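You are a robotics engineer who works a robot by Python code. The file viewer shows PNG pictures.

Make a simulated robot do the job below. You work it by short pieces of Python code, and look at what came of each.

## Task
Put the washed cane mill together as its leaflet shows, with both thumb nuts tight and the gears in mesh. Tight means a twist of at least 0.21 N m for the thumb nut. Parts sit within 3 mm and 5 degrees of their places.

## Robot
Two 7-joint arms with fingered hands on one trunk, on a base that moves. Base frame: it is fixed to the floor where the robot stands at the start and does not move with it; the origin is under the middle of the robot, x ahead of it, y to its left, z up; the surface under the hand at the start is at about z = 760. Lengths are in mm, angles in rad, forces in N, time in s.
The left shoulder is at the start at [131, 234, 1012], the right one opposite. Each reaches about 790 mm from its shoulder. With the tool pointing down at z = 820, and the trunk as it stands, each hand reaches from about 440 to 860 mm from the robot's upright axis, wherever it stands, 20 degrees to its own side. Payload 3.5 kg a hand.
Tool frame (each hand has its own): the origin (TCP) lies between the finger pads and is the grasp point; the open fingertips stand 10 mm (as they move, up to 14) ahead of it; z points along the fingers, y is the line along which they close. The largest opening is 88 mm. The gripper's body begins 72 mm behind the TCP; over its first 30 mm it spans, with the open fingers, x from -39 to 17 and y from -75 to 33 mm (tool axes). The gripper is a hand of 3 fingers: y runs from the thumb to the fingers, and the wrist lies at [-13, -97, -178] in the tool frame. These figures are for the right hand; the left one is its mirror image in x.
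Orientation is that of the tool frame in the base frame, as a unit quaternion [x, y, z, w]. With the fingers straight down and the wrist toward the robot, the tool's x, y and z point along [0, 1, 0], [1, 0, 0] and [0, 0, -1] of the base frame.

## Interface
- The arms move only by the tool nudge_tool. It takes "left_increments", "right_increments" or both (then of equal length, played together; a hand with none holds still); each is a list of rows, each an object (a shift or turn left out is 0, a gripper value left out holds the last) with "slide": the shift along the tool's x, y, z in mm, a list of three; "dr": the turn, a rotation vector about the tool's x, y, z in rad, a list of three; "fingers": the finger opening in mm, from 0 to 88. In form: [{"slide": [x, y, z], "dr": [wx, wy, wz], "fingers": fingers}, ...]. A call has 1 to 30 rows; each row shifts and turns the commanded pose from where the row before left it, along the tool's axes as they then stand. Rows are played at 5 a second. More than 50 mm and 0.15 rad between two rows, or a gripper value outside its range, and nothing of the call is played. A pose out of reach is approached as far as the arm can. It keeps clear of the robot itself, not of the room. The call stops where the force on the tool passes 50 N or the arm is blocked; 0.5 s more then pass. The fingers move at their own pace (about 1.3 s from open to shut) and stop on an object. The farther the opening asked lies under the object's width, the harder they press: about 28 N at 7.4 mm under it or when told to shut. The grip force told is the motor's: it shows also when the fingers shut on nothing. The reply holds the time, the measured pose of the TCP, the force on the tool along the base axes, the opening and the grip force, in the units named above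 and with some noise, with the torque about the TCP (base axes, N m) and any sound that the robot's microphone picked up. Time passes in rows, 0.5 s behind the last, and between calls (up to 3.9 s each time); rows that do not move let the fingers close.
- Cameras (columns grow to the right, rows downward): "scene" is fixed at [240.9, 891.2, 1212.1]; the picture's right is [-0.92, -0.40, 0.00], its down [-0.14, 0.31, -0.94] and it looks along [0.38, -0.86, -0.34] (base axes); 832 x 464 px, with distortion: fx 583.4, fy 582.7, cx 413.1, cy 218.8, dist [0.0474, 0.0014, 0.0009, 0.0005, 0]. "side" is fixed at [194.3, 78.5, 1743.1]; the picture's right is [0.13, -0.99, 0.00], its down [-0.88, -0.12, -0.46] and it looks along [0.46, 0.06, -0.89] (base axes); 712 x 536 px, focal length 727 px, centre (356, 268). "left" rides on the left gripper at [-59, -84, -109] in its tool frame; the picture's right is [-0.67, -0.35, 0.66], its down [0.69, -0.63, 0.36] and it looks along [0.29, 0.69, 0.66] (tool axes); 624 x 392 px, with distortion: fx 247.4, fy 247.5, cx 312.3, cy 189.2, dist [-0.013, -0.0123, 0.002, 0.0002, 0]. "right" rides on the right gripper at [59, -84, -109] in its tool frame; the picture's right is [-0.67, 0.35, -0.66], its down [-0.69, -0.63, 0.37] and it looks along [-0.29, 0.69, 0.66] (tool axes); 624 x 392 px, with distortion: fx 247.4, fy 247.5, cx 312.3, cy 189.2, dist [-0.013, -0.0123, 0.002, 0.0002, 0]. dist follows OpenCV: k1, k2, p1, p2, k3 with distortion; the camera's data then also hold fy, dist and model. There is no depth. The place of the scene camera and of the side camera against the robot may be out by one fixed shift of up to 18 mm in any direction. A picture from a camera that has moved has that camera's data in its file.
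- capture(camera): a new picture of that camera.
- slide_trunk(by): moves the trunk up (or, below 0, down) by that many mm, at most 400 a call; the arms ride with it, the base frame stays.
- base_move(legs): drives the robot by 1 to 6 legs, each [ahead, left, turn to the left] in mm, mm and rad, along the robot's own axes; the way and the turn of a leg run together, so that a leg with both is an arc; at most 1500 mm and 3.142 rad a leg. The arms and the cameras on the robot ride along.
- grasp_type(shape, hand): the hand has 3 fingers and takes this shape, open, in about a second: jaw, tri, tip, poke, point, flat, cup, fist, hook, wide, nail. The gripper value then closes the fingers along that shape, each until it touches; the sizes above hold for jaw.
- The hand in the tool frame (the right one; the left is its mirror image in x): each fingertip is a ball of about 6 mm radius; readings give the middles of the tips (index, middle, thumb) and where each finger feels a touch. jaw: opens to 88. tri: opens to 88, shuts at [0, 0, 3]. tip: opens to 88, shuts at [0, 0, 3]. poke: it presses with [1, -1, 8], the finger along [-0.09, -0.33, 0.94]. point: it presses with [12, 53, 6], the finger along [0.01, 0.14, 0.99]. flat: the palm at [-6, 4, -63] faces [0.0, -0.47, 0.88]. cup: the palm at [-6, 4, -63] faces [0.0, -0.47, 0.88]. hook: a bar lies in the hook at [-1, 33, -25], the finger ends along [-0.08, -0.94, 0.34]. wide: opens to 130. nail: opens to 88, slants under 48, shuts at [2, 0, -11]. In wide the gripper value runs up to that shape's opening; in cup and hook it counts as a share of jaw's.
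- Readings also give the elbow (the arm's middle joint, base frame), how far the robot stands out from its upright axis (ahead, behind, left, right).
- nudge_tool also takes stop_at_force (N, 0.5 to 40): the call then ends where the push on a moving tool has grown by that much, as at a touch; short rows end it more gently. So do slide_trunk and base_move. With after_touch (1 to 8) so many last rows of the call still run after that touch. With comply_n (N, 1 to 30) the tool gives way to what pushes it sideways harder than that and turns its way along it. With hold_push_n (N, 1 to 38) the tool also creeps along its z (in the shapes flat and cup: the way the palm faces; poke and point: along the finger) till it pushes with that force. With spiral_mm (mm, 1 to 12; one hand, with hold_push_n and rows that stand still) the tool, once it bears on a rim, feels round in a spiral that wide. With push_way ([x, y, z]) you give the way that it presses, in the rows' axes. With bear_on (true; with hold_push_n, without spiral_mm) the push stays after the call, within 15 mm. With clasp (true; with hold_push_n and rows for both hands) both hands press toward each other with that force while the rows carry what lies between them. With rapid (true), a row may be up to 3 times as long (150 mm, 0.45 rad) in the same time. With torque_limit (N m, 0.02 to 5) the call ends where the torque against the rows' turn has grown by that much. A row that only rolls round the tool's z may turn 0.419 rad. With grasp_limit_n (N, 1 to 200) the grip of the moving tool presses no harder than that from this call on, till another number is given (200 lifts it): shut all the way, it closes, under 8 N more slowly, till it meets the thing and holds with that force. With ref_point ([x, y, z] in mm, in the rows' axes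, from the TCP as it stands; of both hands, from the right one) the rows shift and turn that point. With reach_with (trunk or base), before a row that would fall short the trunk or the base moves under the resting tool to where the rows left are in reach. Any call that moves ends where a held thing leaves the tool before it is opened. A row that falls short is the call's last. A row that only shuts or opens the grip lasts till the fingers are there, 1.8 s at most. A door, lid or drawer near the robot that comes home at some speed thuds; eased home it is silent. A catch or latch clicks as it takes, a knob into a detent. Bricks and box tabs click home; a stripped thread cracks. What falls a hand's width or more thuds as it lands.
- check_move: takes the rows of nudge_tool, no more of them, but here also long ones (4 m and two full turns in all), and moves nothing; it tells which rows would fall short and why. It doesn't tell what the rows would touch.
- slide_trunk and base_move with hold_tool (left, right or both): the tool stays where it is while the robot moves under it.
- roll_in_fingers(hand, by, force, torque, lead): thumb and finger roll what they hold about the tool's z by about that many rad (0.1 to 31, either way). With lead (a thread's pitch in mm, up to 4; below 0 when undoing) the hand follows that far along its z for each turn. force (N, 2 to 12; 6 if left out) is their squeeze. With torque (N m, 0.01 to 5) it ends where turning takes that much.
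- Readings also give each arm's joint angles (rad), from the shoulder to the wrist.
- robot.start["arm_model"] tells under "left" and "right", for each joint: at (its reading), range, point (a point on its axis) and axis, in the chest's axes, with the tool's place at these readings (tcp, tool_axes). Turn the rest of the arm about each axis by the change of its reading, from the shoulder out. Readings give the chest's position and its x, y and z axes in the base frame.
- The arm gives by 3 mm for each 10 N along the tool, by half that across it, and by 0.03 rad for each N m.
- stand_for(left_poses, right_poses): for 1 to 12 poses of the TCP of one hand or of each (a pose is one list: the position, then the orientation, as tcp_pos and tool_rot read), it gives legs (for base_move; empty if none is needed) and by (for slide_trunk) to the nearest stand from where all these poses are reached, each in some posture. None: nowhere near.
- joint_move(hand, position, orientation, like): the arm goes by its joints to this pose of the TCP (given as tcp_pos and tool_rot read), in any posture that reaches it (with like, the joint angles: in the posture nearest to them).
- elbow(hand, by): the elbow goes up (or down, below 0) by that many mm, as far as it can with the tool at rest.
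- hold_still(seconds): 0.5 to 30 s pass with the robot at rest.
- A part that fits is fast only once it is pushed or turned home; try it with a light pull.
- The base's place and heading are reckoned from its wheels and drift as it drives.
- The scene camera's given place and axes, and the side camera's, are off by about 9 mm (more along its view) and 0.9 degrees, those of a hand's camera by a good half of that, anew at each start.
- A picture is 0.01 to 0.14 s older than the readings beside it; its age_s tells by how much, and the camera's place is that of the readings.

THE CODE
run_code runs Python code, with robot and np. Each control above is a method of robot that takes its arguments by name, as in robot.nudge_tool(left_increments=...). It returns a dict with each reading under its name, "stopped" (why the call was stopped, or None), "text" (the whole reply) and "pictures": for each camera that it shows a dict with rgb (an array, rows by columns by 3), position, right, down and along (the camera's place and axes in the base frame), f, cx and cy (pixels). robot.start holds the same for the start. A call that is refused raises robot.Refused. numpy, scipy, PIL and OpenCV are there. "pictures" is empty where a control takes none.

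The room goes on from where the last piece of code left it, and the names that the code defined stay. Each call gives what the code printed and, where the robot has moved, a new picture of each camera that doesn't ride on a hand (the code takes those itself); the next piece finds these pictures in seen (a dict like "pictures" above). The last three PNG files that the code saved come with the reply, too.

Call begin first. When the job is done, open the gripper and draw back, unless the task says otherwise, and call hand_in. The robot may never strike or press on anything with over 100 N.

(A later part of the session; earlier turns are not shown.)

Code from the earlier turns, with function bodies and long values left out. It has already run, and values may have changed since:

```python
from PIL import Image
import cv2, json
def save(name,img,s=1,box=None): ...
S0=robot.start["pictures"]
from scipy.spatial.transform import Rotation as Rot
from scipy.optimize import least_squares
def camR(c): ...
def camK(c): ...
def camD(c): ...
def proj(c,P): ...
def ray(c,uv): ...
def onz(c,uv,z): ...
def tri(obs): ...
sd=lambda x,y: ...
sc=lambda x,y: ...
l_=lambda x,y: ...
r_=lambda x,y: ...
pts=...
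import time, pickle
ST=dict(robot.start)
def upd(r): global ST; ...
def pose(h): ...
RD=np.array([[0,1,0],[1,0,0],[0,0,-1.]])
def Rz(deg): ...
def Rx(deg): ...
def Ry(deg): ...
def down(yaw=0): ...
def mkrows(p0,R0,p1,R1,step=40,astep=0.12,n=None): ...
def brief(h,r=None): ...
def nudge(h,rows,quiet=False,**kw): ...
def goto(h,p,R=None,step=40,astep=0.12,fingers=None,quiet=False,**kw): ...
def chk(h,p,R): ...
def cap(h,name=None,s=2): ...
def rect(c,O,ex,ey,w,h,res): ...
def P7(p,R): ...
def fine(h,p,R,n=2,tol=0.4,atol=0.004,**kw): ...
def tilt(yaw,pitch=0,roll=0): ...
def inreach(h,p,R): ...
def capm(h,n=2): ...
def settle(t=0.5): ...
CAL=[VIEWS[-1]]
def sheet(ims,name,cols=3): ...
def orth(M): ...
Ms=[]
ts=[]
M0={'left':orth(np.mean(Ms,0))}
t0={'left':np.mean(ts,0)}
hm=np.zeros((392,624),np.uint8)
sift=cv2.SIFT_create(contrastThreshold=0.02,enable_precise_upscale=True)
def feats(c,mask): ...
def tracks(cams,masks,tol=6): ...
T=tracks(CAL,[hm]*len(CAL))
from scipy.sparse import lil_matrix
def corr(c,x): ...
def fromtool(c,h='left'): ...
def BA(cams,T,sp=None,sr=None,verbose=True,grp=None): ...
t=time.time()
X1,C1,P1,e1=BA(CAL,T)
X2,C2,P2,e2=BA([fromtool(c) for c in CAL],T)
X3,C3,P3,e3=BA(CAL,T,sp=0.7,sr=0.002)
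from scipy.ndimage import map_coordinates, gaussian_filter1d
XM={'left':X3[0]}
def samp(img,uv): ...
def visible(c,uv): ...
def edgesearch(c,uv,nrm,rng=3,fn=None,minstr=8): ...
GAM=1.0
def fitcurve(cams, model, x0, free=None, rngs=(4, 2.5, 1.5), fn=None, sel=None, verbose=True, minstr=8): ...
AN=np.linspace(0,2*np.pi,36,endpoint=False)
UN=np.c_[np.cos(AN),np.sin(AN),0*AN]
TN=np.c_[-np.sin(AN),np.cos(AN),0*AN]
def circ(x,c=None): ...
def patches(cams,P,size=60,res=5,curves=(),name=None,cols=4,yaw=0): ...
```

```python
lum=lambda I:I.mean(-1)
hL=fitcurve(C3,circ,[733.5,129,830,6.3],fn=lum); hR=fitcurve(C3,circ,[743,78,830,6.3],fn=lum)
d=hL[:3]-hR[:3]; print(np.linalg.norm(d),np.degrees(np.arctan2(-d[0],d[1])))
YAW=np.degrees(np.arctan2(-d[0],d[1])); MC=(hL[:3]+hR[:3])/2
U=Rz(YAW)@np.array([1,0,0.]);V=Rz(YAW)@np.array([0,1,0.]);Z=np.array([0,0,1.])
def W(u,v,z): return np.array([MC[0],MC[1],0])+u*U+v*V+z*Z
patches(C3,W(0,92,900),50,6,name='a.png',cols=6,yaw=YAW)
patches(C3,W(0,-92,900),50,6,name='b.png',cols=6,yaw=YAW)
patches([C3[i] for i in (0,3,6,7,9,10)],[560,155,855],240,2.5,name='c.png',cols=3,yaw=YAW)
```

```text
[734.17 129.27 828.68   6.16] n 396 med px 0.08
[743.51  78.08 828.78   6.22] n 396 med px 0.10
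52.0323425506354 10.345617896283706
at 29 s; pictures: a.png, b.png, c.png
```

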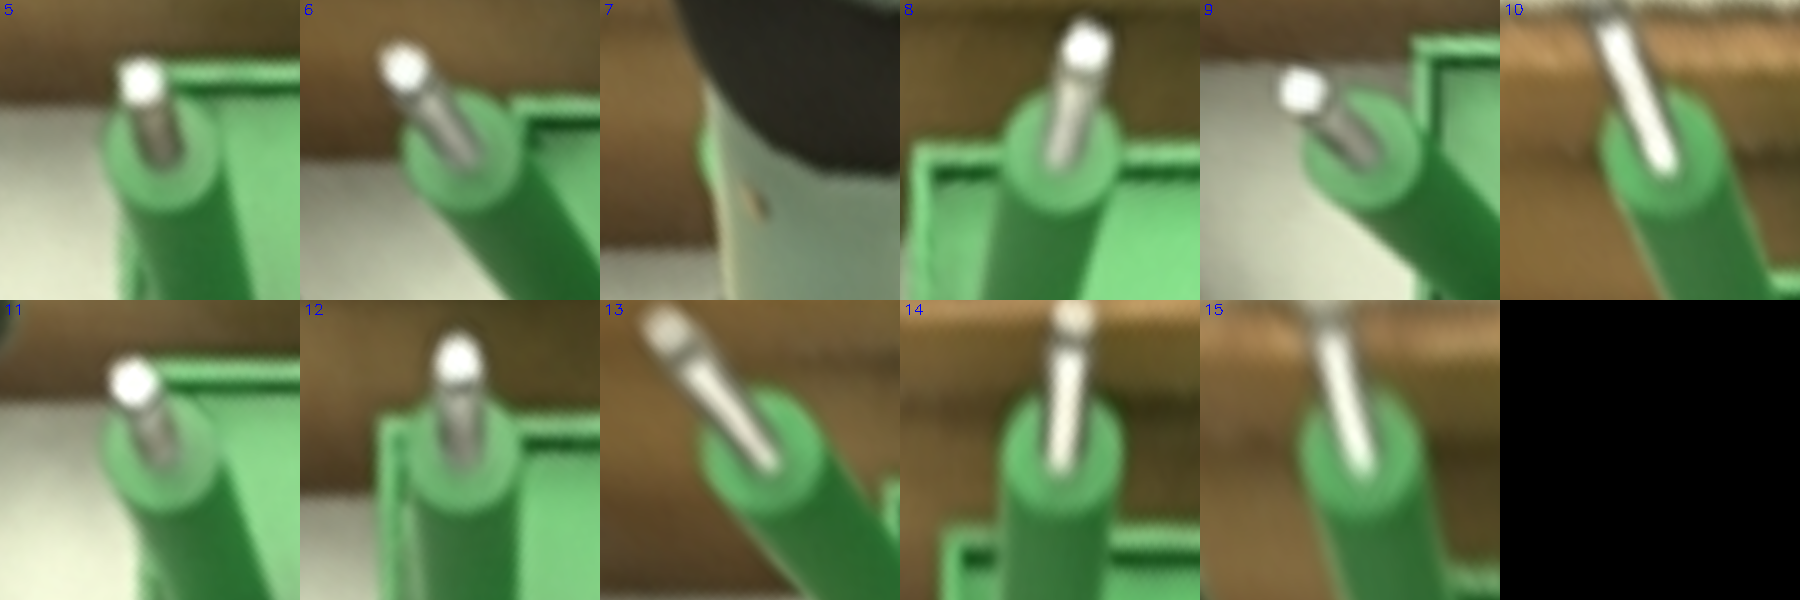

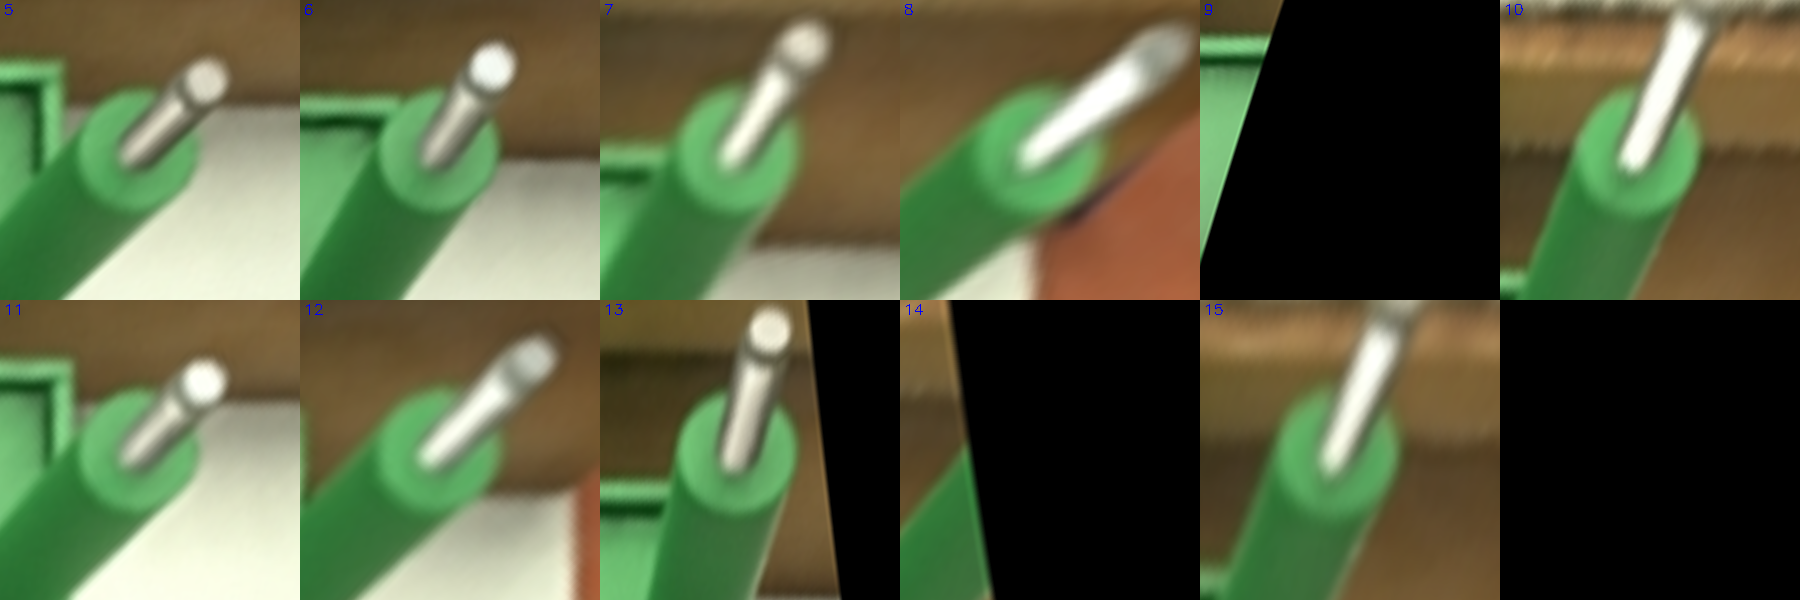

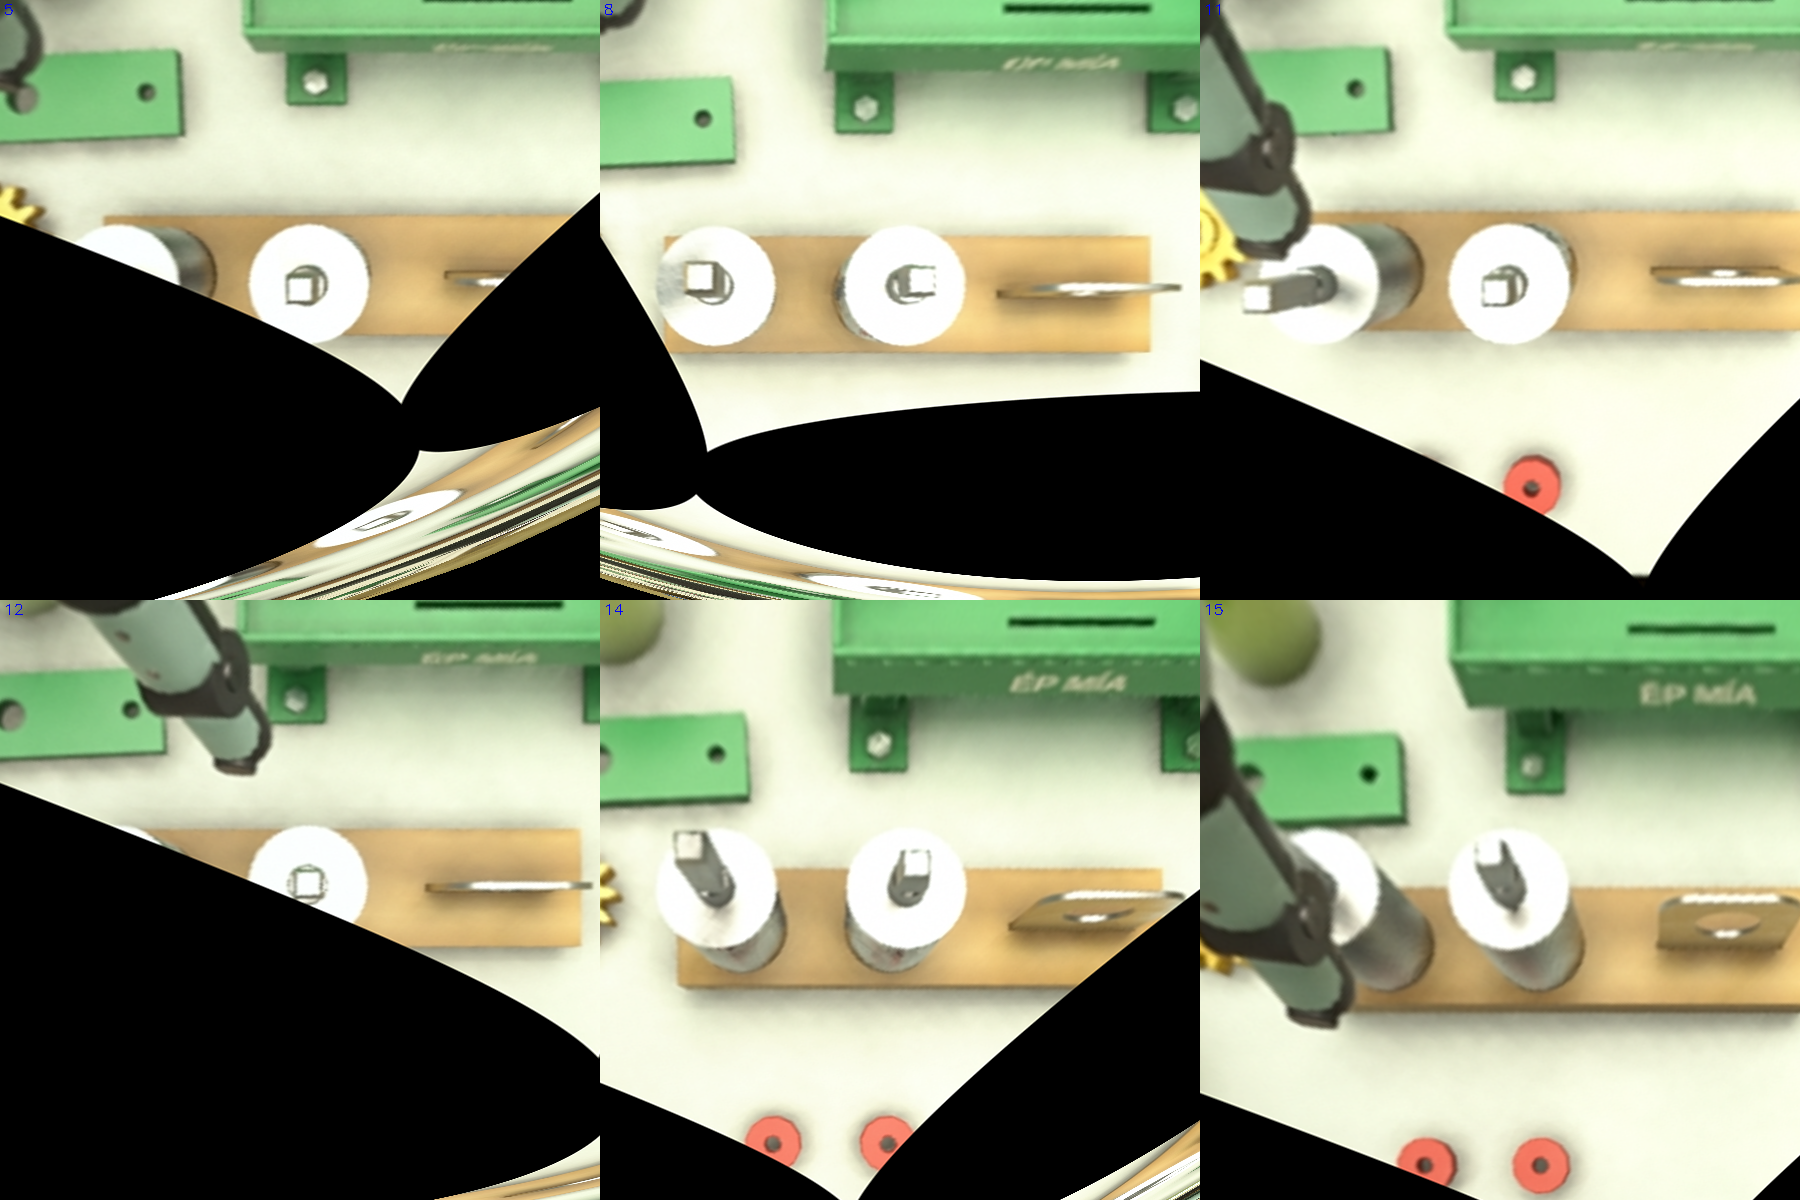

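```python
def toW(P): 
    d=np.array(P[:3])-np.array([MC[0],MC[1],0]); return np.array([d@U,d@V,d[2]])
grn=lambda I:-(I[...,1]*1.0-0.3*I[...,0])
pL=fitcurve([C3[i] for i in (0,1,3,4,5,6,7,8,9,10)],circ,[*W(0,90,899),10],rngs=(2,1.5)); print(toW(pL))
pR=fitcurve([C3[i] for i in (0,1,2,3,5,6,7,8,10)],circ,[*W(0,-90,899),10],rngs=(2,1.5)); print(toW(pR))
neg=lambda I:-I.mean(-1)
def pick(c,P,size,res,xy,yaw):
    ex=Rz(yaw)@np.array([0,-1,0.]);ey=Rz(yaw)@np.array([-1,0,0.]);O=np.array(P)-ex*size/2-ey*size/2
    return (c,proj(c,O+ex*xy[0]/res+ey*xy[1]/res)[0])
o=[pick(C3[i],W(0,92,900),50,6,xy,YAW) for i,xy in [(0,(142,82)),(1,(105,68)),(3,(186,45)),(4,(103,91)),(6,(134,83)),(7,(158,59)),(8,(68,30))]]
sL,e=tri(o);print('studL',toW(sL),e)
o=[pick(C3[i],W(0,-92,900),50,6,xy,YAW) for i,xy in [(0,(206,80)),(1,(193,67)),(2,(205,44)),(6,(204,82)),(7,(232,59)),(8,(169,31))]]
sR,e=tri(o);print('studR',toW(sR),e)
rS0=onz(*pick(C3[3],[560,155,855],240,2.5,(306,285),YAW),855);rL0=onz(*pick(C3[3],[560,155,855],240,2.5,(116,285),YAW),855)
rS=fitcurve([C3[i] for i in (0,3,6,7,8,9,10)],circ,[*rS0,24],fn=neg,minstr=4); rL=fitcurve([C3[i] for i in (0,3,6,8,9,10)],circ,[*rL0,24],fn=neg,minstr=4)
print(toW(rS),toW(rL))
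pk=lambda i,xy:pick(C3[i],[560,155,855],240,2.5,xy,YAW)
P,e=tri([pk(0,(300,290)),pk(3,(322,280)),pk(6,(297,291)),pk(7,(308,284)),pk(9,(316,263)),pk(10,(290,255))]);print('short top',toW(P),e)
P,e=tri([pk(3,(100,277)),pk(6,(57,298)),pk(9,(89,245))]);print('long top',toW(P),e)
for nm,o in {'rack FR':[pk(3,(550,351)),pk(7,(580,346))],'rack BR':[pk(3,(550,237)),pk(7,(580,229)),pk(9,(561,269))],'rack BL':[pk(0,(104,216)),pk(3,(64,237))],'plate bot L':[pk(0,(445,275)),pk(3,(398,294)),pk(6,(451,271)),pk(7,(426,288)),pk(9,(409,329)),pk(10,(457,347))]}.items():
    P,e=tri(o);print(nm,toW(P),e)
b4=fitcurve([C3[i] for i in (0,3,4,6,7,8,9,10)],circ,[*onz(*pk(3,(103,118)),778),4.5],fn=lum);
patches([C3[i] for i in (2,3,6,7,9,10)],W(-170,-20,835),80,6,name='c.png',cols=3,yaw=YAW)
```

```text
[722.54 192.39 899.88  10.01] n 345 med px 0.19
[ -0.1   90.2  899.88]
[754.81  15.12 900.02  10.04] n 307 med px 0.18
[ -0.19 -89.98 900.02]
studL [ -0.11  89.95 919.  ] [0.1, 0.2, 0.3, 0.2, 0.2, 0.1, 0.2]
studR [ -0.13 -90.   919.09] [0.1, 0.1, 0.2, 0.2, 0.1, 0.3]
[566.53 153.42 850.86  24.38] n 224 med px 0.19
[552.6  229.35 850.78  24.31] n 132 med px 0.16
[-160.57   79.88  850.86] [-160.64  157.07  850.78]
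short top [-160.7    79.64  881.46] [0.2, 0.1, 0.4, 0.2, 0.3, 0.5]
long top [-160.81  156.82  900.85] [0.2, 0.1, 0.2]
rack FR [-190.06  -59.25  781.76] [0.1, 0.1]
rack BR [-130.91  -60.19  779.76] [0.4, 0.4, 0.1]
rack BL [-130.69  191.14  775.67] [0.0, 0.0]
plate bot L [-160.87   18.5   779.14] [0.4, 0.7, 0.3, 0.2, 1.0, 0.7]
[642.16 260.35 770.91   4.37] n 271 med px 0.14
at 29 s; pictures: c.png
```

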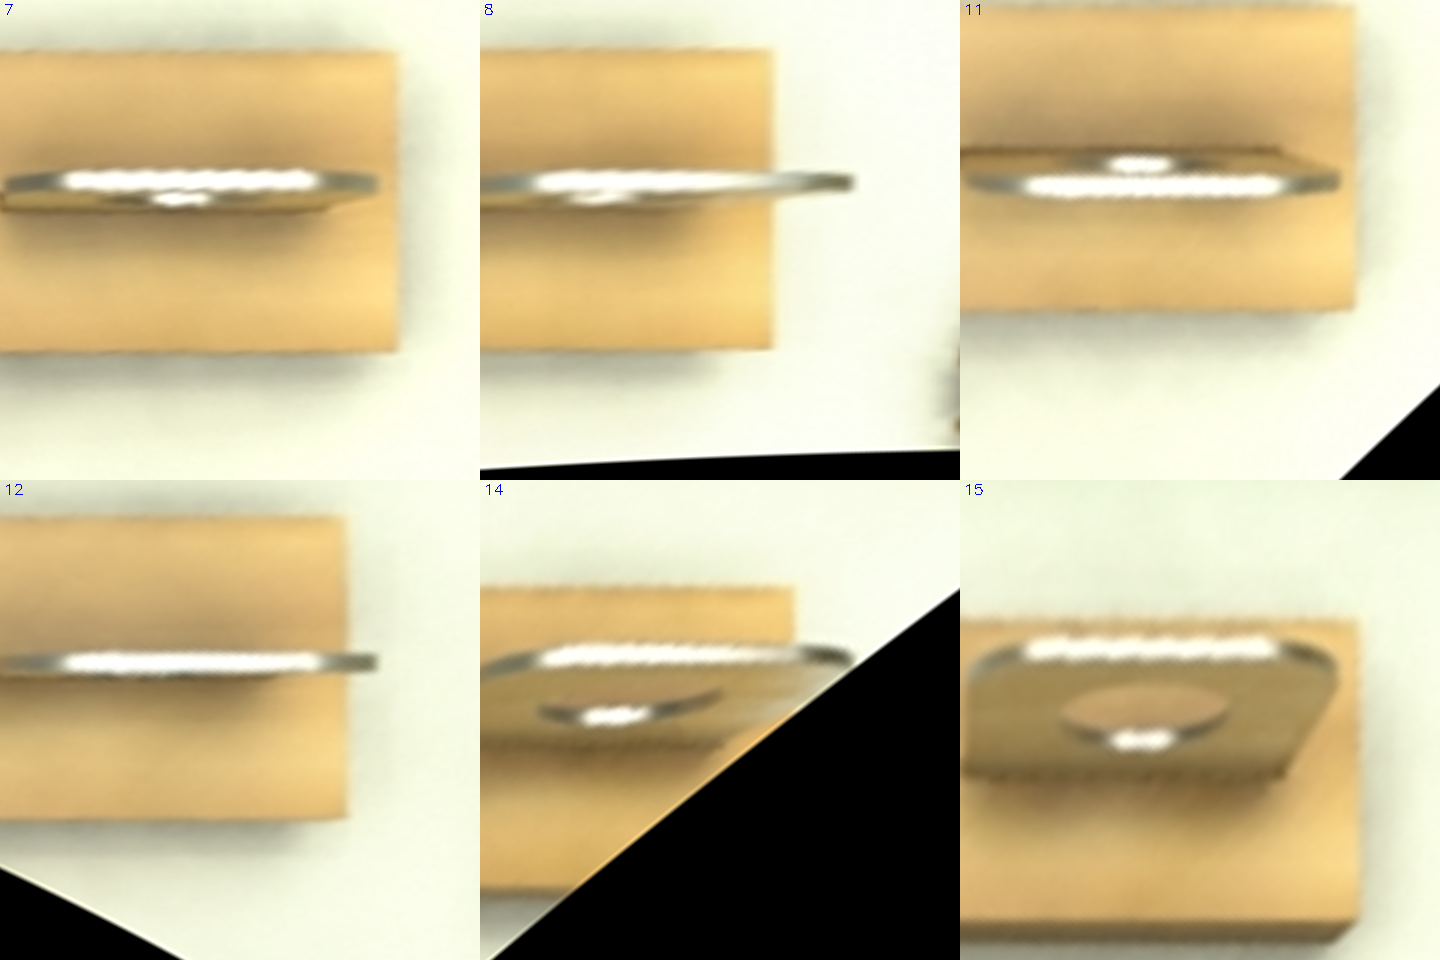

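```python
def build_map(cams,T,P,e):
    F=[feats(c,c['mask']) for c in cams]; D=[];Q=[];k=0
    for (_,g),p in zip(T,P):
        ee=e[k:k+len(g)];k+=len(g)
        if np.max(ee)>0.7 or toW(p)[0]<-70 or p[2]<800: continue
        for i,uv in g:
            for j in np.where(np.linalg.norm(F[i][0]-np.array(uv),axis=1)<0.02)[0]: D.append(F[i][1][j]);Q.append(p)
    return np.array(Q),np.array(D)
MAPP,MAPD=build_map(C3,T,P3,e3); print(MAPP.shape)
MASK={'left':hm,'right':hm[:,::-1].copy()}
def matches(c,gate):
    kp,de=feats(c,c['mask']); uv=proj(c,MAPP); q=(MAPP-c['position'])@camR(c).T
    ok=(q[:,2]>50)&(np.hypot(q[:,0],q[:,1])<1.7*q[:,2])
    out={}
    for j in range(len(kp)):
        n=np.where(ok&(np.linalg.norm(uv-kp[j],axis=1)<gate))[0]
        if len(n):
            d=np.linalg.norm(MAPD[n]-de[j],axis=1)
            if d.min()<230: out[tuple(kp[j])]=MAPP[n[d.argmin()]]
    return np.array(list(out.values())).reshape(-1,3),np.array(list(out.keys())).reshape(-1,2)
CIRC={'hL':(hL,lum),'hR':(hR,lum),'pL':(pL,None),'pR':(pR,None)}
def locate(c,sp=0.8,sr=0.0025,gate=4,circles=(),verbose=True):
    h=c['cam']; c0=corr(c,XM.get(h,np.zeros(6))); c0['mask']=MASK.get(h,np.zeros(c['rgb'].shape[:2],np.uint8))
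    x=np.zeros(6); sg=np.array([sp]*3+[sr]*3)
    for it,g in enumerate((gate,2.0)):
        cc=corr(c0,x); P,uv=matches(cc,g); ed=[]
        if it>0:
            for k in circles:
                xc,fn=CIRC[k];Pc,N,Tn=circ(xc);u=proj(cc,Pc);t=proj(cc,Pc+Tn*.1)-u;nr=np.c_[t[:,1],-t[:,0]];nr/=np.linalg.norm(nr,axis=1)[:,None]
                nr*=np.sign(np.sum((proj(cc,Pc+N*.1)-u)*nr,1))[:,None]
                q,ok=edgesearch(cc,u,nr,1.5,fn)
                if ok.any(): ed.append((Pc[ok],q[ok],nr[ok]))
        def f(y):
            cy=corr(c0,y*sg); r=[np.zeros(0)]
            if len(P): r.append((proj(cy,P)-uv).ravel()/0.3)
            for a,q,nr in ed: r.append(np.sum((proj(cy,a)-q)*nr,1)/0.3)
            r=np.concatenate(r); r=np.sign(r)*np.sqrt(np.log1p(r*r)) if it>0 else np.sign(r)*np.sqrt(2*(np.sqrt(1+r*r)-1))
            return np.r_[r,y]
        x=least_squares(f,x/sg).x*sg
    cc=corr(c0,x); cc['dx']=x
    if verbose: print('loc',c.get('id'),'n',len(P),'med %.2f'%(np.median(np.linalg.norm(proj(cc,P)-uv,axis=1)) if len(P) else -1),'dpos',cc['position']-c0['position'],'drot',np.degrees(x[3:]))
    return cc
for c in CAL[:3]: locate(c,circles=CIRC)
LV=[]
for p,e in [([520,230,960],(11,0,0)),([600,370,980],(11,0,0)),([520,340,1030],(11,0,0))]:
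    R=tilt(*e)
    if inreach('left',p,R):
        r=goto('left',p,R,quiet=True); settle(); brief('left'); print('   elbow',ST['left_elbow'])
        if r['stopped']: break
        LV.append(locate(capm('left')))
RC=[]
for p,e in [([620,-40,1000],(11,0,0)),([660,0,1010],(45,0,0)),([640,0,1000],(45,-25,0)),([620,-40,1000],(70,-10,0)),([620,0,1000],(30,0,20)),([620,20,1000],(30,10,-15)),([540,-60,980],(40,0,0)),([540,-110,940],(11,0,0))]:
    R=tilt(*e)
    if inreach('right',p,R):
        r=goto('right',p,R,quiet=True); settle(); brief('right'); print('   elbow',ST['right_elbow'])
        if r['stopped']: break
        RC.append(capm('right'))
sheet([c['rgb'] for c in LV+RC],'a.png')
```

```text
(2189, 3)
loc 5 n 208 med 0.15 dpos [ 0.37 -0.36 -0.35] drot [-0.   -0.08  0.01]
loc 6 n 198 med 0.13 dpos [ 0.56 -1.56 -0.11] drot [ 0.04 -0.01 -0.05]
loc 7 n 75 med 0.20 dpos [-0.12  0.01 -0.65] drot [-0.02 -0.05 -0.01]
left t=30.8 p [521.  231.8 958.7] yaw/pitch/roll [11.2  -0.07 -0.09] F [ 1.2  0.6 -1.1] T [ 0.01 -0.01  0.02] w 87.7 gf 0.1  
   elbow [261.4, 461.1, 1171.5]
loc 16 n 85 med 0.24 dpos [ 0.15  0.29 -0.09] drot [-0.02  0.06  0.05]
left t=33.5 p [601.  367.8 982.1] yaw/pitch/roll [11.2  -0.07 -0.09] F [0. 0. 0.] T [ 0.   -0.01  0.01] w 87.7 gf 0.1  
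   elbow [241.4, 484.4, 1145.8]
loc 17 n 59 med 0.33 dpos [ 0.46  0.66 -0.32] drot [-0.05  0.05 -0.  ]
left t=35.1 p [ 519.2  339.3 1028.9] yaw/pitch/roll [10.71  0.2   0.43] F [-0.3  0.   0.4] T [ 0.04 -0.02  0.  ] w 87.7 gf 0.0  
   elbow [195.7, 499.9, 1138.1]
loc 18 n 87 med 0.30 dpos [-0.08  0.09 -0.52] drot [-0.03 -0.05  0.  ]
right t=37.2 p [ 618.8  -40.1 1002.9] yaw/pitch/roll [10.71  0.23  0.1 ] F [ 0.1  0.  -0.1] T [ 0.    0.01 -0.01] w 87.8 gf 0.0  
   elbow [393.0, -327.6, 1140.2]
NOT [660, 0, 1010] right hand would fall short: row 3 (row 3: joint 7 at its end (1 is at the shoulder); short by 19.0 mm and 0.209 rad; another posture of the arm reaches the last pose; with reach_with the robot looks for a place from which the rows are in reach)
right t=39.7 p [640.7  -1.2 998.7] yaw/pitch/roll [ 45.35 -25.26  -0.12] F [ 0.  -0.8 -1.2] T [0.   0.   0.01] w 87.8 gf 0.0  
   elbow [395.6, -372.9, 1064.6]
right t=43.4 p [ 618.8  -38.4 1001. ] yaw/pitch/roll [69.99 -9.88  0.11] F [ 0.8 -0.1 -0.1] T [-0.03  0.01  0.  ] w 87.8 gf 0.0  
   elbow [330.3, -275.5, 1244.6]
right t=45.7 p [ 619.4   -0.9 1000.5] yaw/pitch/roll [30.22  0.07 19.76] F [-0.2  0.1 -0.2] T [-0.01  0.   -0.02] w 87.8 gf 0.0  
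   elbow [323.9, -233.1, 1255.8]
NOT [620, 20, 1000] right hand would fall short: row 1, 2, 3, 4 (row 1: joint 3, 5 at its end (1 is at the shoulder); short by 2.0 mm and 0.087 rad; another posture of the arm reaches the last pose; with reach_with the robot looks for a place from which the rows are in reach)
NOT [540, -60, 980] right hand would fall short: row 1, 2 (row 1: joint 3, 5 at its end (1 is at the shoulder); short by 34.0 mm and 0.14 rad; another posture of the arm reaches the last pose; with reach_with the robot looks for a place from which the rows are in reach)
NOT [540, -110, 940] right hand would fall short: row 1, 2, 3 (row 1: joint 3, 5 at its end (1 is at the shoulder); short by 38.0 mm and 0.14 rad; another posture of the arm reaches the last pose; with reach_with the robot looks for a place from which the rows are in reach)
at 46 s; pictures: scene, side, a.png
```

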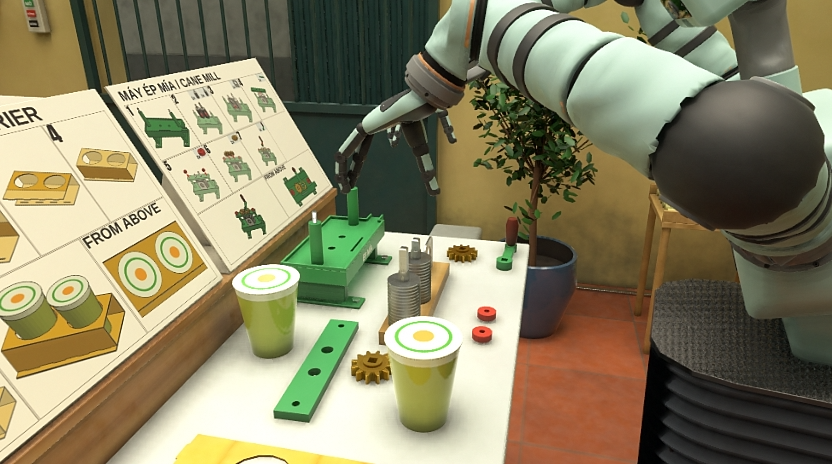

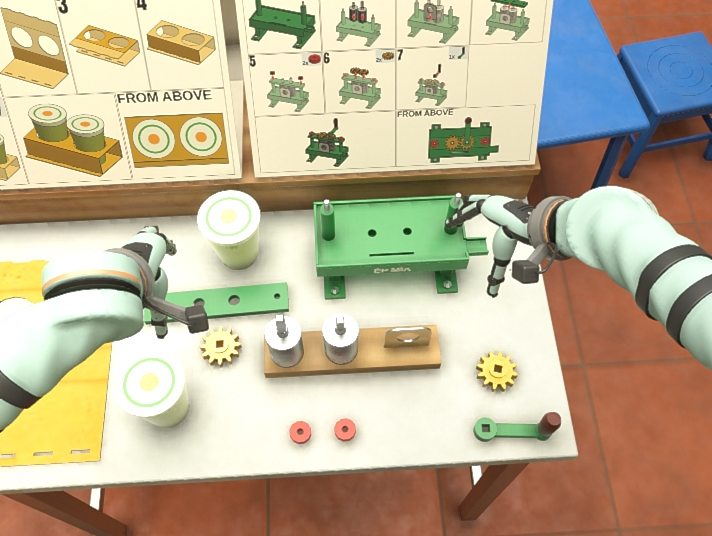

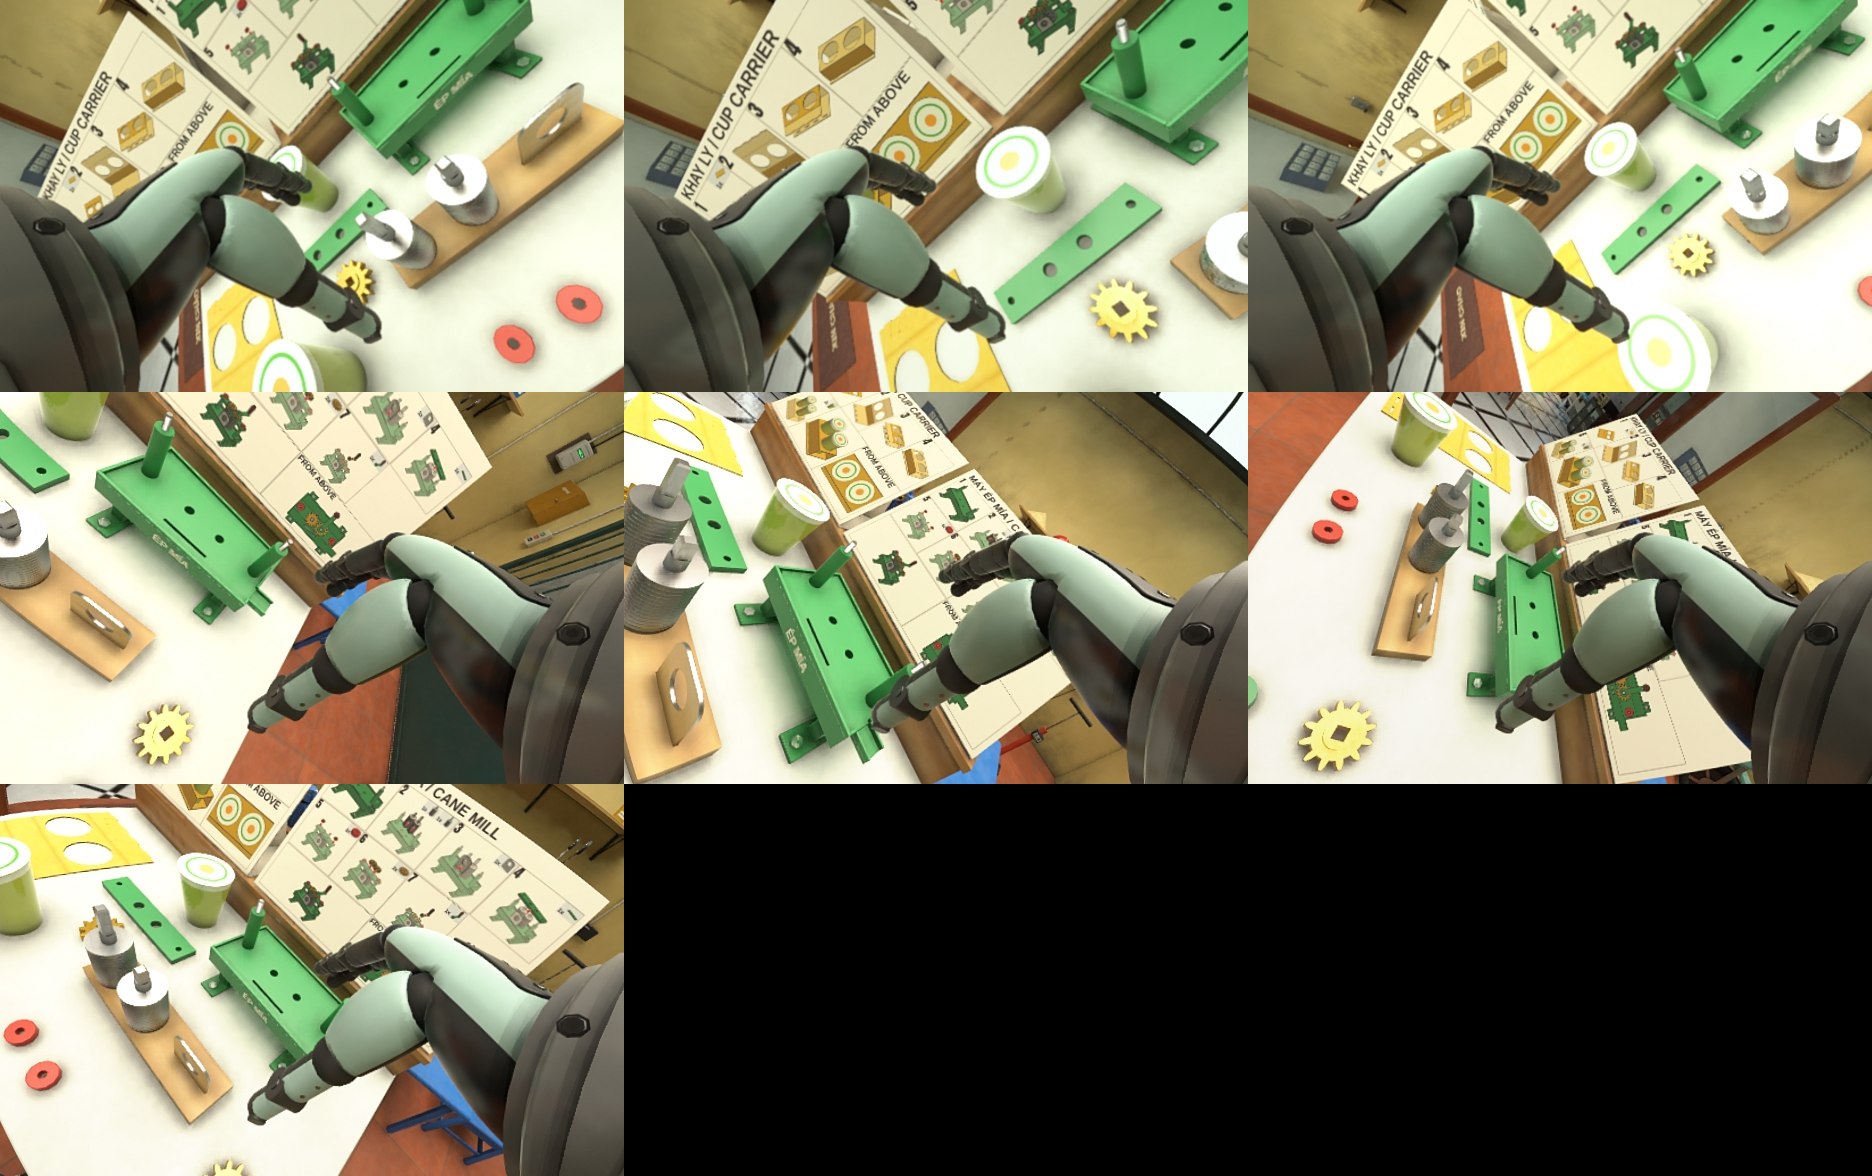

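```python
Ms=[];ts=[]
for c in RC:
    p,R=c['tool']; Ms.append(R.T@camR(c).T); ts.append(R.T@(c['position']-p))
M0['right']=orth(np.mean(Ms,0)); t0['right']=np.mean(ts,0); print(t0)
dx=[locate(c,sp=5,sr=0.012,gate=10,circles=('hL','hR','pL'))['dx'] for c in RC]
print(np.array(dx)*[1,1,1,57.3,57.3,57.3])
XM['right']=np.mean(dx,0)
RL=[locate(c,circles=('hL','hR','pL')) for c in RC]
patches(RL,W(0,0,828.7),110,4,curves=[circ(hL)[0],circ(hR)[0]],name='a.png',yaw=YAW)
# fixed cameras from measured points
def fitcam(c,obs):
    P=np.array([o[0] for o in obs]);uv=np.array([o[1] for o in obs])
    s=least_squares(lambda x:np.r_[(proj(corr(c,x),P)-uv).ravel()/0.5,x/np.array([15]*3+[.02]*3)],np.zeros(6),x_scale=[1,1,1,.002,.002,.002],loss='soft_l1')
    print(s.x[:3],np.degrees(s.x[3:]),np.linalg.norm(proj(corr(c,s.x),P)-uv,axis=1)); return s.x
al=C3+LV+RL
b=[fitcurve(al,circ,[*onz(LV[1],uv,771),r_0],fn=lum) for uv,r_0 in [((387,300),4.4),((426,270),7.5),((460,242),7.5),((507,203),4.4)]]
known={'holeL':hL[:3],'holeR':hR[:3],'studL':sL,'studR':sR,'rolLong':W(-160.7,157,900.8),'rolShort':W(-160.7,79.7,881.5),'br1':b[0][:3],'br2':b[1][:3],'br3':b[2][:3],'br4':b[3][:3]}
XM['side']=fitcam(S0['side'],[(P,pts[k][0][1]) for k,P in known.items()])
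XM['scene']=fitcam(S0['scene'],[(P,pts[k][1][1]) for k,P in known.items()])
# arm model
AM=robot.start['arm_model']
def fk(h,q,full=False):
    m=AM[h];R=np.eye(3);t=np.zeros(3);ps=[]
    for a,pt,q0,qi in zip(m['axis'],m['point'],m['at'],q):
        pt=np.array(pt);ps.append(R@pt+t);Ri=Rot.from_rotvec(np.array(a)/np.linalg.norm(a)*(qi-q0)).as_matrix()
        t=t+R@(pt-Ri@pt);R=R@Ri
    C=np.array(ST['chest axes']).T;o=np.array(ST['chest position'])
    p=C@(R@np.array(m['tcp'])+t)+o;Rt=C@R@np.array(m['tool_axes']).T
    return (p,Rt,np.array(ps)@C.T+o) if full else (p,Rt)
for h in('left','right'):
    p,R,ps=fk(h,ST[h+'_joint angles'],True);print(h,p-pose(h)[0],np.degrees(Rot.from_matrix(orth(R.T@pose(h)[1])).magnitude()),ps[3],ST[h+'_elbow'],ST[h+'_joint angles'])
```

```text
{'left': array([ -57.84,  -84.25, -108.75]), 'right': array([  59.26,  -83.42, -109.68])}
loc 19 n 65 med 0.30 dpos [-0.88 -2.09  2.25] drot [0.71 0.01 0.08]
loc 20 n 63 med 0.24 dpos [-2.09 -1.26 -0.47] drot [0.81 0.16 0.12]
loc 21 n 25 med 0.29 dpos [-0.73 -0.96 -0.57] drot [0.75 0.25 0.07]
loc 22 n 115 med 0.28 dpos [-0.71 -0.18  0.45] drot [0.76 0.02 0.12]
[[ 2.29  1.26 -1.82  0.71  0.01  0.08]
 [-0.83  0.84 -2.19  0.81  0.16  0.12]
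 [-0.91  0.66 -0.72  0.75  0.25  0.07]
 [-0.24  0.08 -0.82  0.76  0.02  0.12]]
loc 19 n 65 med 0.36 dpos [ 0.11 -1.21  1.03] drot [-0.05 -0.    0.02]
loc 20 n 63 med 0.25 dpos [-0.92 -0.25 -0.18] drot [ 0.05 -0.01  0.04]
loc 21 n 25 med 0.29 dpos [ 0.05  0.12 -0.44] drot [0.02 0.05 0.  ]
loc 22 n 115 med 0.28 dpos [ 0.3   0.76 -0.24] drot [ 0.02 -0.09  0.02]
[602.51 435.67 771.3    4.24] n 252 med px 0.14
[616.36 373.05 771.45   8.25] n 280 med px 0.17
[627.87 322.5  771.12   8.36] n 403 med px 0.17
[642.18 260.2  771.05   4.4 ] n 529 med px 0.13
[-12.58  -0.47  -7.95] [0.32 0.53 0.47] [0.23 0.18 0.27 0.28 0.37 1.17 0.2  0.04 0.11 0.08]
[ -4.13 -10.09 -25.35] [-1.01 -0.24  0.19] [0.33 0.11 0.83 0.3  0.13 0.75 0.23 0.16 0.32 0.13]
left [-4.66  0.13  2.34] 0.1856762692608453 [ 197.72  503.84 1136.75] [197.3, 503.7, 1138.0] [2.616, 1.792, -1.824, 2.033, 2.053, -1.665, 1.433]
right [-4.02  0.28  2.51] 0.13525274342804355 [ 323.25 -232.45 1256.67] [323.9, -233.1, 1255.8] [2.815, 0.646, -2.583, 1.443, -2.747, -0.651, -0.145]
at 46 s; pictures: a.png
```

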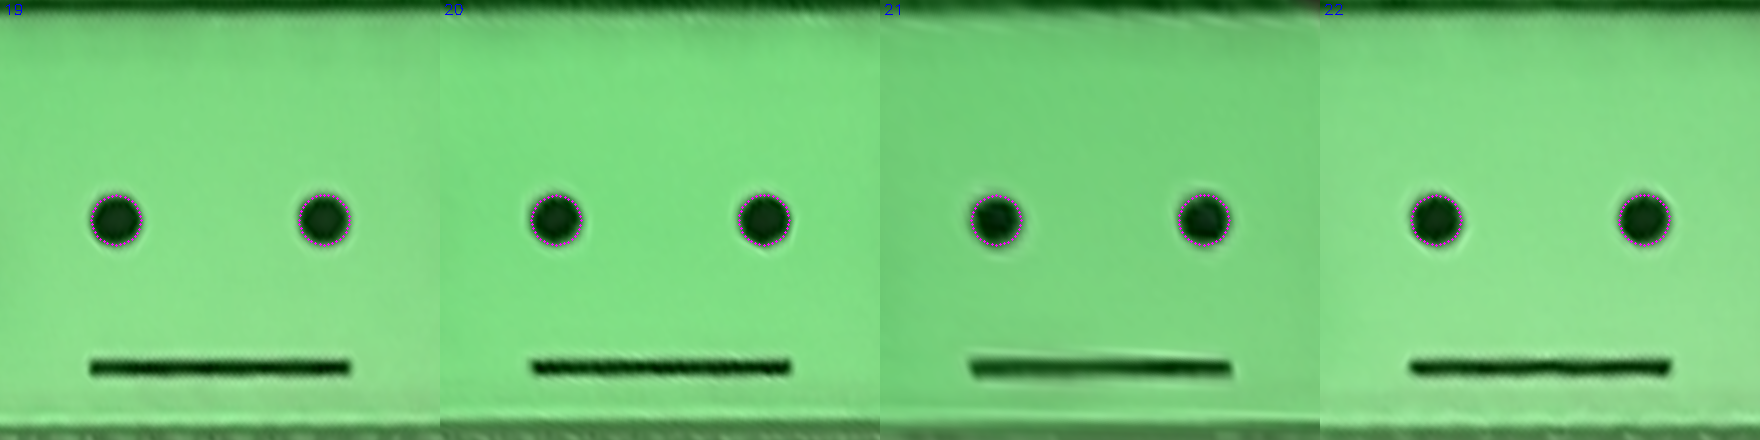

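```python
def ik(h,p,R,q0,wq=0.0,elb=None):
    lo,hi=np.array(AM[h]['range']).T
    def f(q):
        a,b,ps=fk(h,q,True); m=np.minimum(q-lo,hi-q)
        r=[(a-p)/1.0,Rot.from_matrix(orth(R.T@b)).as_rotvec()*300,np.maximum(0,0.6-m)*1.5,wq*(q-q0)]
        if elb is not None: r.append([max(0,elb-ps[3][2])*0.02])
        return np.concatenate(r)
    s=least_squares(f,np.clip(q0,lo+.01,hi-.01),bounds=(lo,hi),max_nfev=80); q=s.x
    return q,np.linalg.norm(s.fun[:6]),np.minimum(q-lo,hi-q).min(),fk(h,q,True)[2][3]
def jmove(h,p,R,like=None):
    kw={} if like is None else {'like':[float(x) for x in like]}
    r=upd(robot.joint_move(hand=h,position=[float(x) for x in p],orientation=[float(x) for x in Rot.from_matrix(R).as_quat()],**kw)); brief(h); print('   q',ST[h+'_joint angles'],'elbow',ST[h+'_elbow']); return r
goto('right',[610,-90,1080],pose('right')[1])
jmove('right',[567,-170,1070],RD,AM['right']['at'])
goto('left',W(-160.6,79.8,1000),down(YAW))
r=upd(robot.grasp_type(shape='tri',hand='left')); print(ST['left_fingertips'],ST['left_grip_width'])
nudge('left',[{'fingers':70}]); print(ST['left_fingertips'])
goto('left',W(-160.6,79.8,905),down(YAW)); fine('left',W(-160.6,79.8,905),down(YAW)); print(ST['left_elbow'],ST['left_joint angles'])
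def tcpvis(c):
    # tool pose from a located hand-camera view
    h=c['cam'];n=corr({'position':TN0[h],'right':M0[h][:,0],'down':M0[h][:,1],'along':M0[h][:,2]},XM[h])
    R=orth(camR(c).T@camR(n)); return c['position']-R@n['position'],R
TN0={'left':np.array([-59,-84,-109.]),'right':np.array([59,-84,-109.])}
def draw(c,curves=(),name=None,s=2,box=None,pts=()):
    x0,y0=(box[0],box[1]) if box else (0,0)
    im=c['rgb'] if box is None else c['rgb'][box[1]:box[3],box[0]:box[2]]
    im=cv2.resize(im,None,fx=s,fy=s,interpolation=cv2.INTER_CUBIC).copy()
    for k,cu in enumerate(curves):
        for u in proj(c,cu): cv2.circle(im,(int(round((u[0]-x0+.5)*s-.5)),int(round((u[1]-y0+.5)*s-.5))),1,[(255,0,255),(255,0,0),(0,0,255),(0,200,255)][k%4],-1)
    if name: Image.fromarray(im).save(name)
    return im
def ball(c,P,r):
    d=P-c['position'];d/=np.linalg.norm(d);a=np.cross(d,[0,0,1]);a/=np.linalg.norm(a);b_=np.cross(d,a)
    return P+r*(np.cos(AN)[:,None]*a+np.sin(AN)[:,None]*b_)
c=locate(capm('left')); p,R=tcpvis(c); print(toW(p),toW(pose('left')[0]))
draw(c,[ball(c,p+R@t,6) for t in c['tips']]+[circ(rS)[0]],'l.png',2.5)
```

```text
right t=46.7 p [ 615.6  -58.6 1052.7] yaw/pitch/roll [30.67  0.01 20.28] F [-0.5 -0.7 -0.3] T [-0.03  0.03  0.01] w 87.8 gf 0.1  
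   >> right hand out of reach, approached as far as the arm can: row 3 (row 3: joint 3, 5 at its end (1 is at the shoulder); short by 40.0 mm and 0.017 rad)
right t=49.8 p [ 566.4 -169.6 1070. ] yaw/pitch/roll [-0.16  0.16  0.16] F [-0.1  0.1  0.1] T [-0.01  0.01  0.  ] w 87.9 gf 0.1  
   q [2.325, 1.29, -1.351, 1.81, -2.147, 1.808, -2.653] elbow [317.6, -416.9, 1167.1]
left t=51.4 p [ 566.4  153.9 1001.4] yaw/pitch/roll [10.39 -0.1   0.23] F [0.3 0.8 0.8] T [ 0.    0.02 -0.02] w 87.7 gf 0.0  
[[-7.2, 48.8, 2.5], [6.9, 50.1, 2.6], [-0.3, -50.3, 1.1]] 86.3
left t=53.9 p [567.9 155.7 999.3] yaw/pitch/roll [10.3  -0.06 -0.25] F [-0.6 -0.2  0.1] T [-0.01  0.    0.04] w 69.8 gf 0.1  
[[-7.4, 40.3, 4.4], [6.5, 41.1, 3.5], [-0.3, -41.9, 1.9]]
left t=55.0 p [564.4 152.4 905.4] yaw/pitch/roll [10.39  0.    0.  ] F [-0.6  0.7  0.5] T [ 0.02  0.   -0.01] w 69.9 gf 0.0  
left t=56.2 p [566.2 151.6 905.7] yaw/pitch/roll [10.39  0.16  0.01] F [-1.1 -0.4  0.3] T [-0.03  0.    0.02] w 69.9 gf 0.0  
[340.6, 394.2, 1172.7] [2.374, 1.182, -1.883, 2.063, 1.684, -1.398, 2.032]
loc 23 n 134 med 0.26 dpos [-0.26  0.03 -0.26] drot [-0.06 -0.03 -0.01]
[-161.64   79.84  906.3 ] [-161.22   78.15  905.7 ]
at 56 s; pictures: scene, side, l.png
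```

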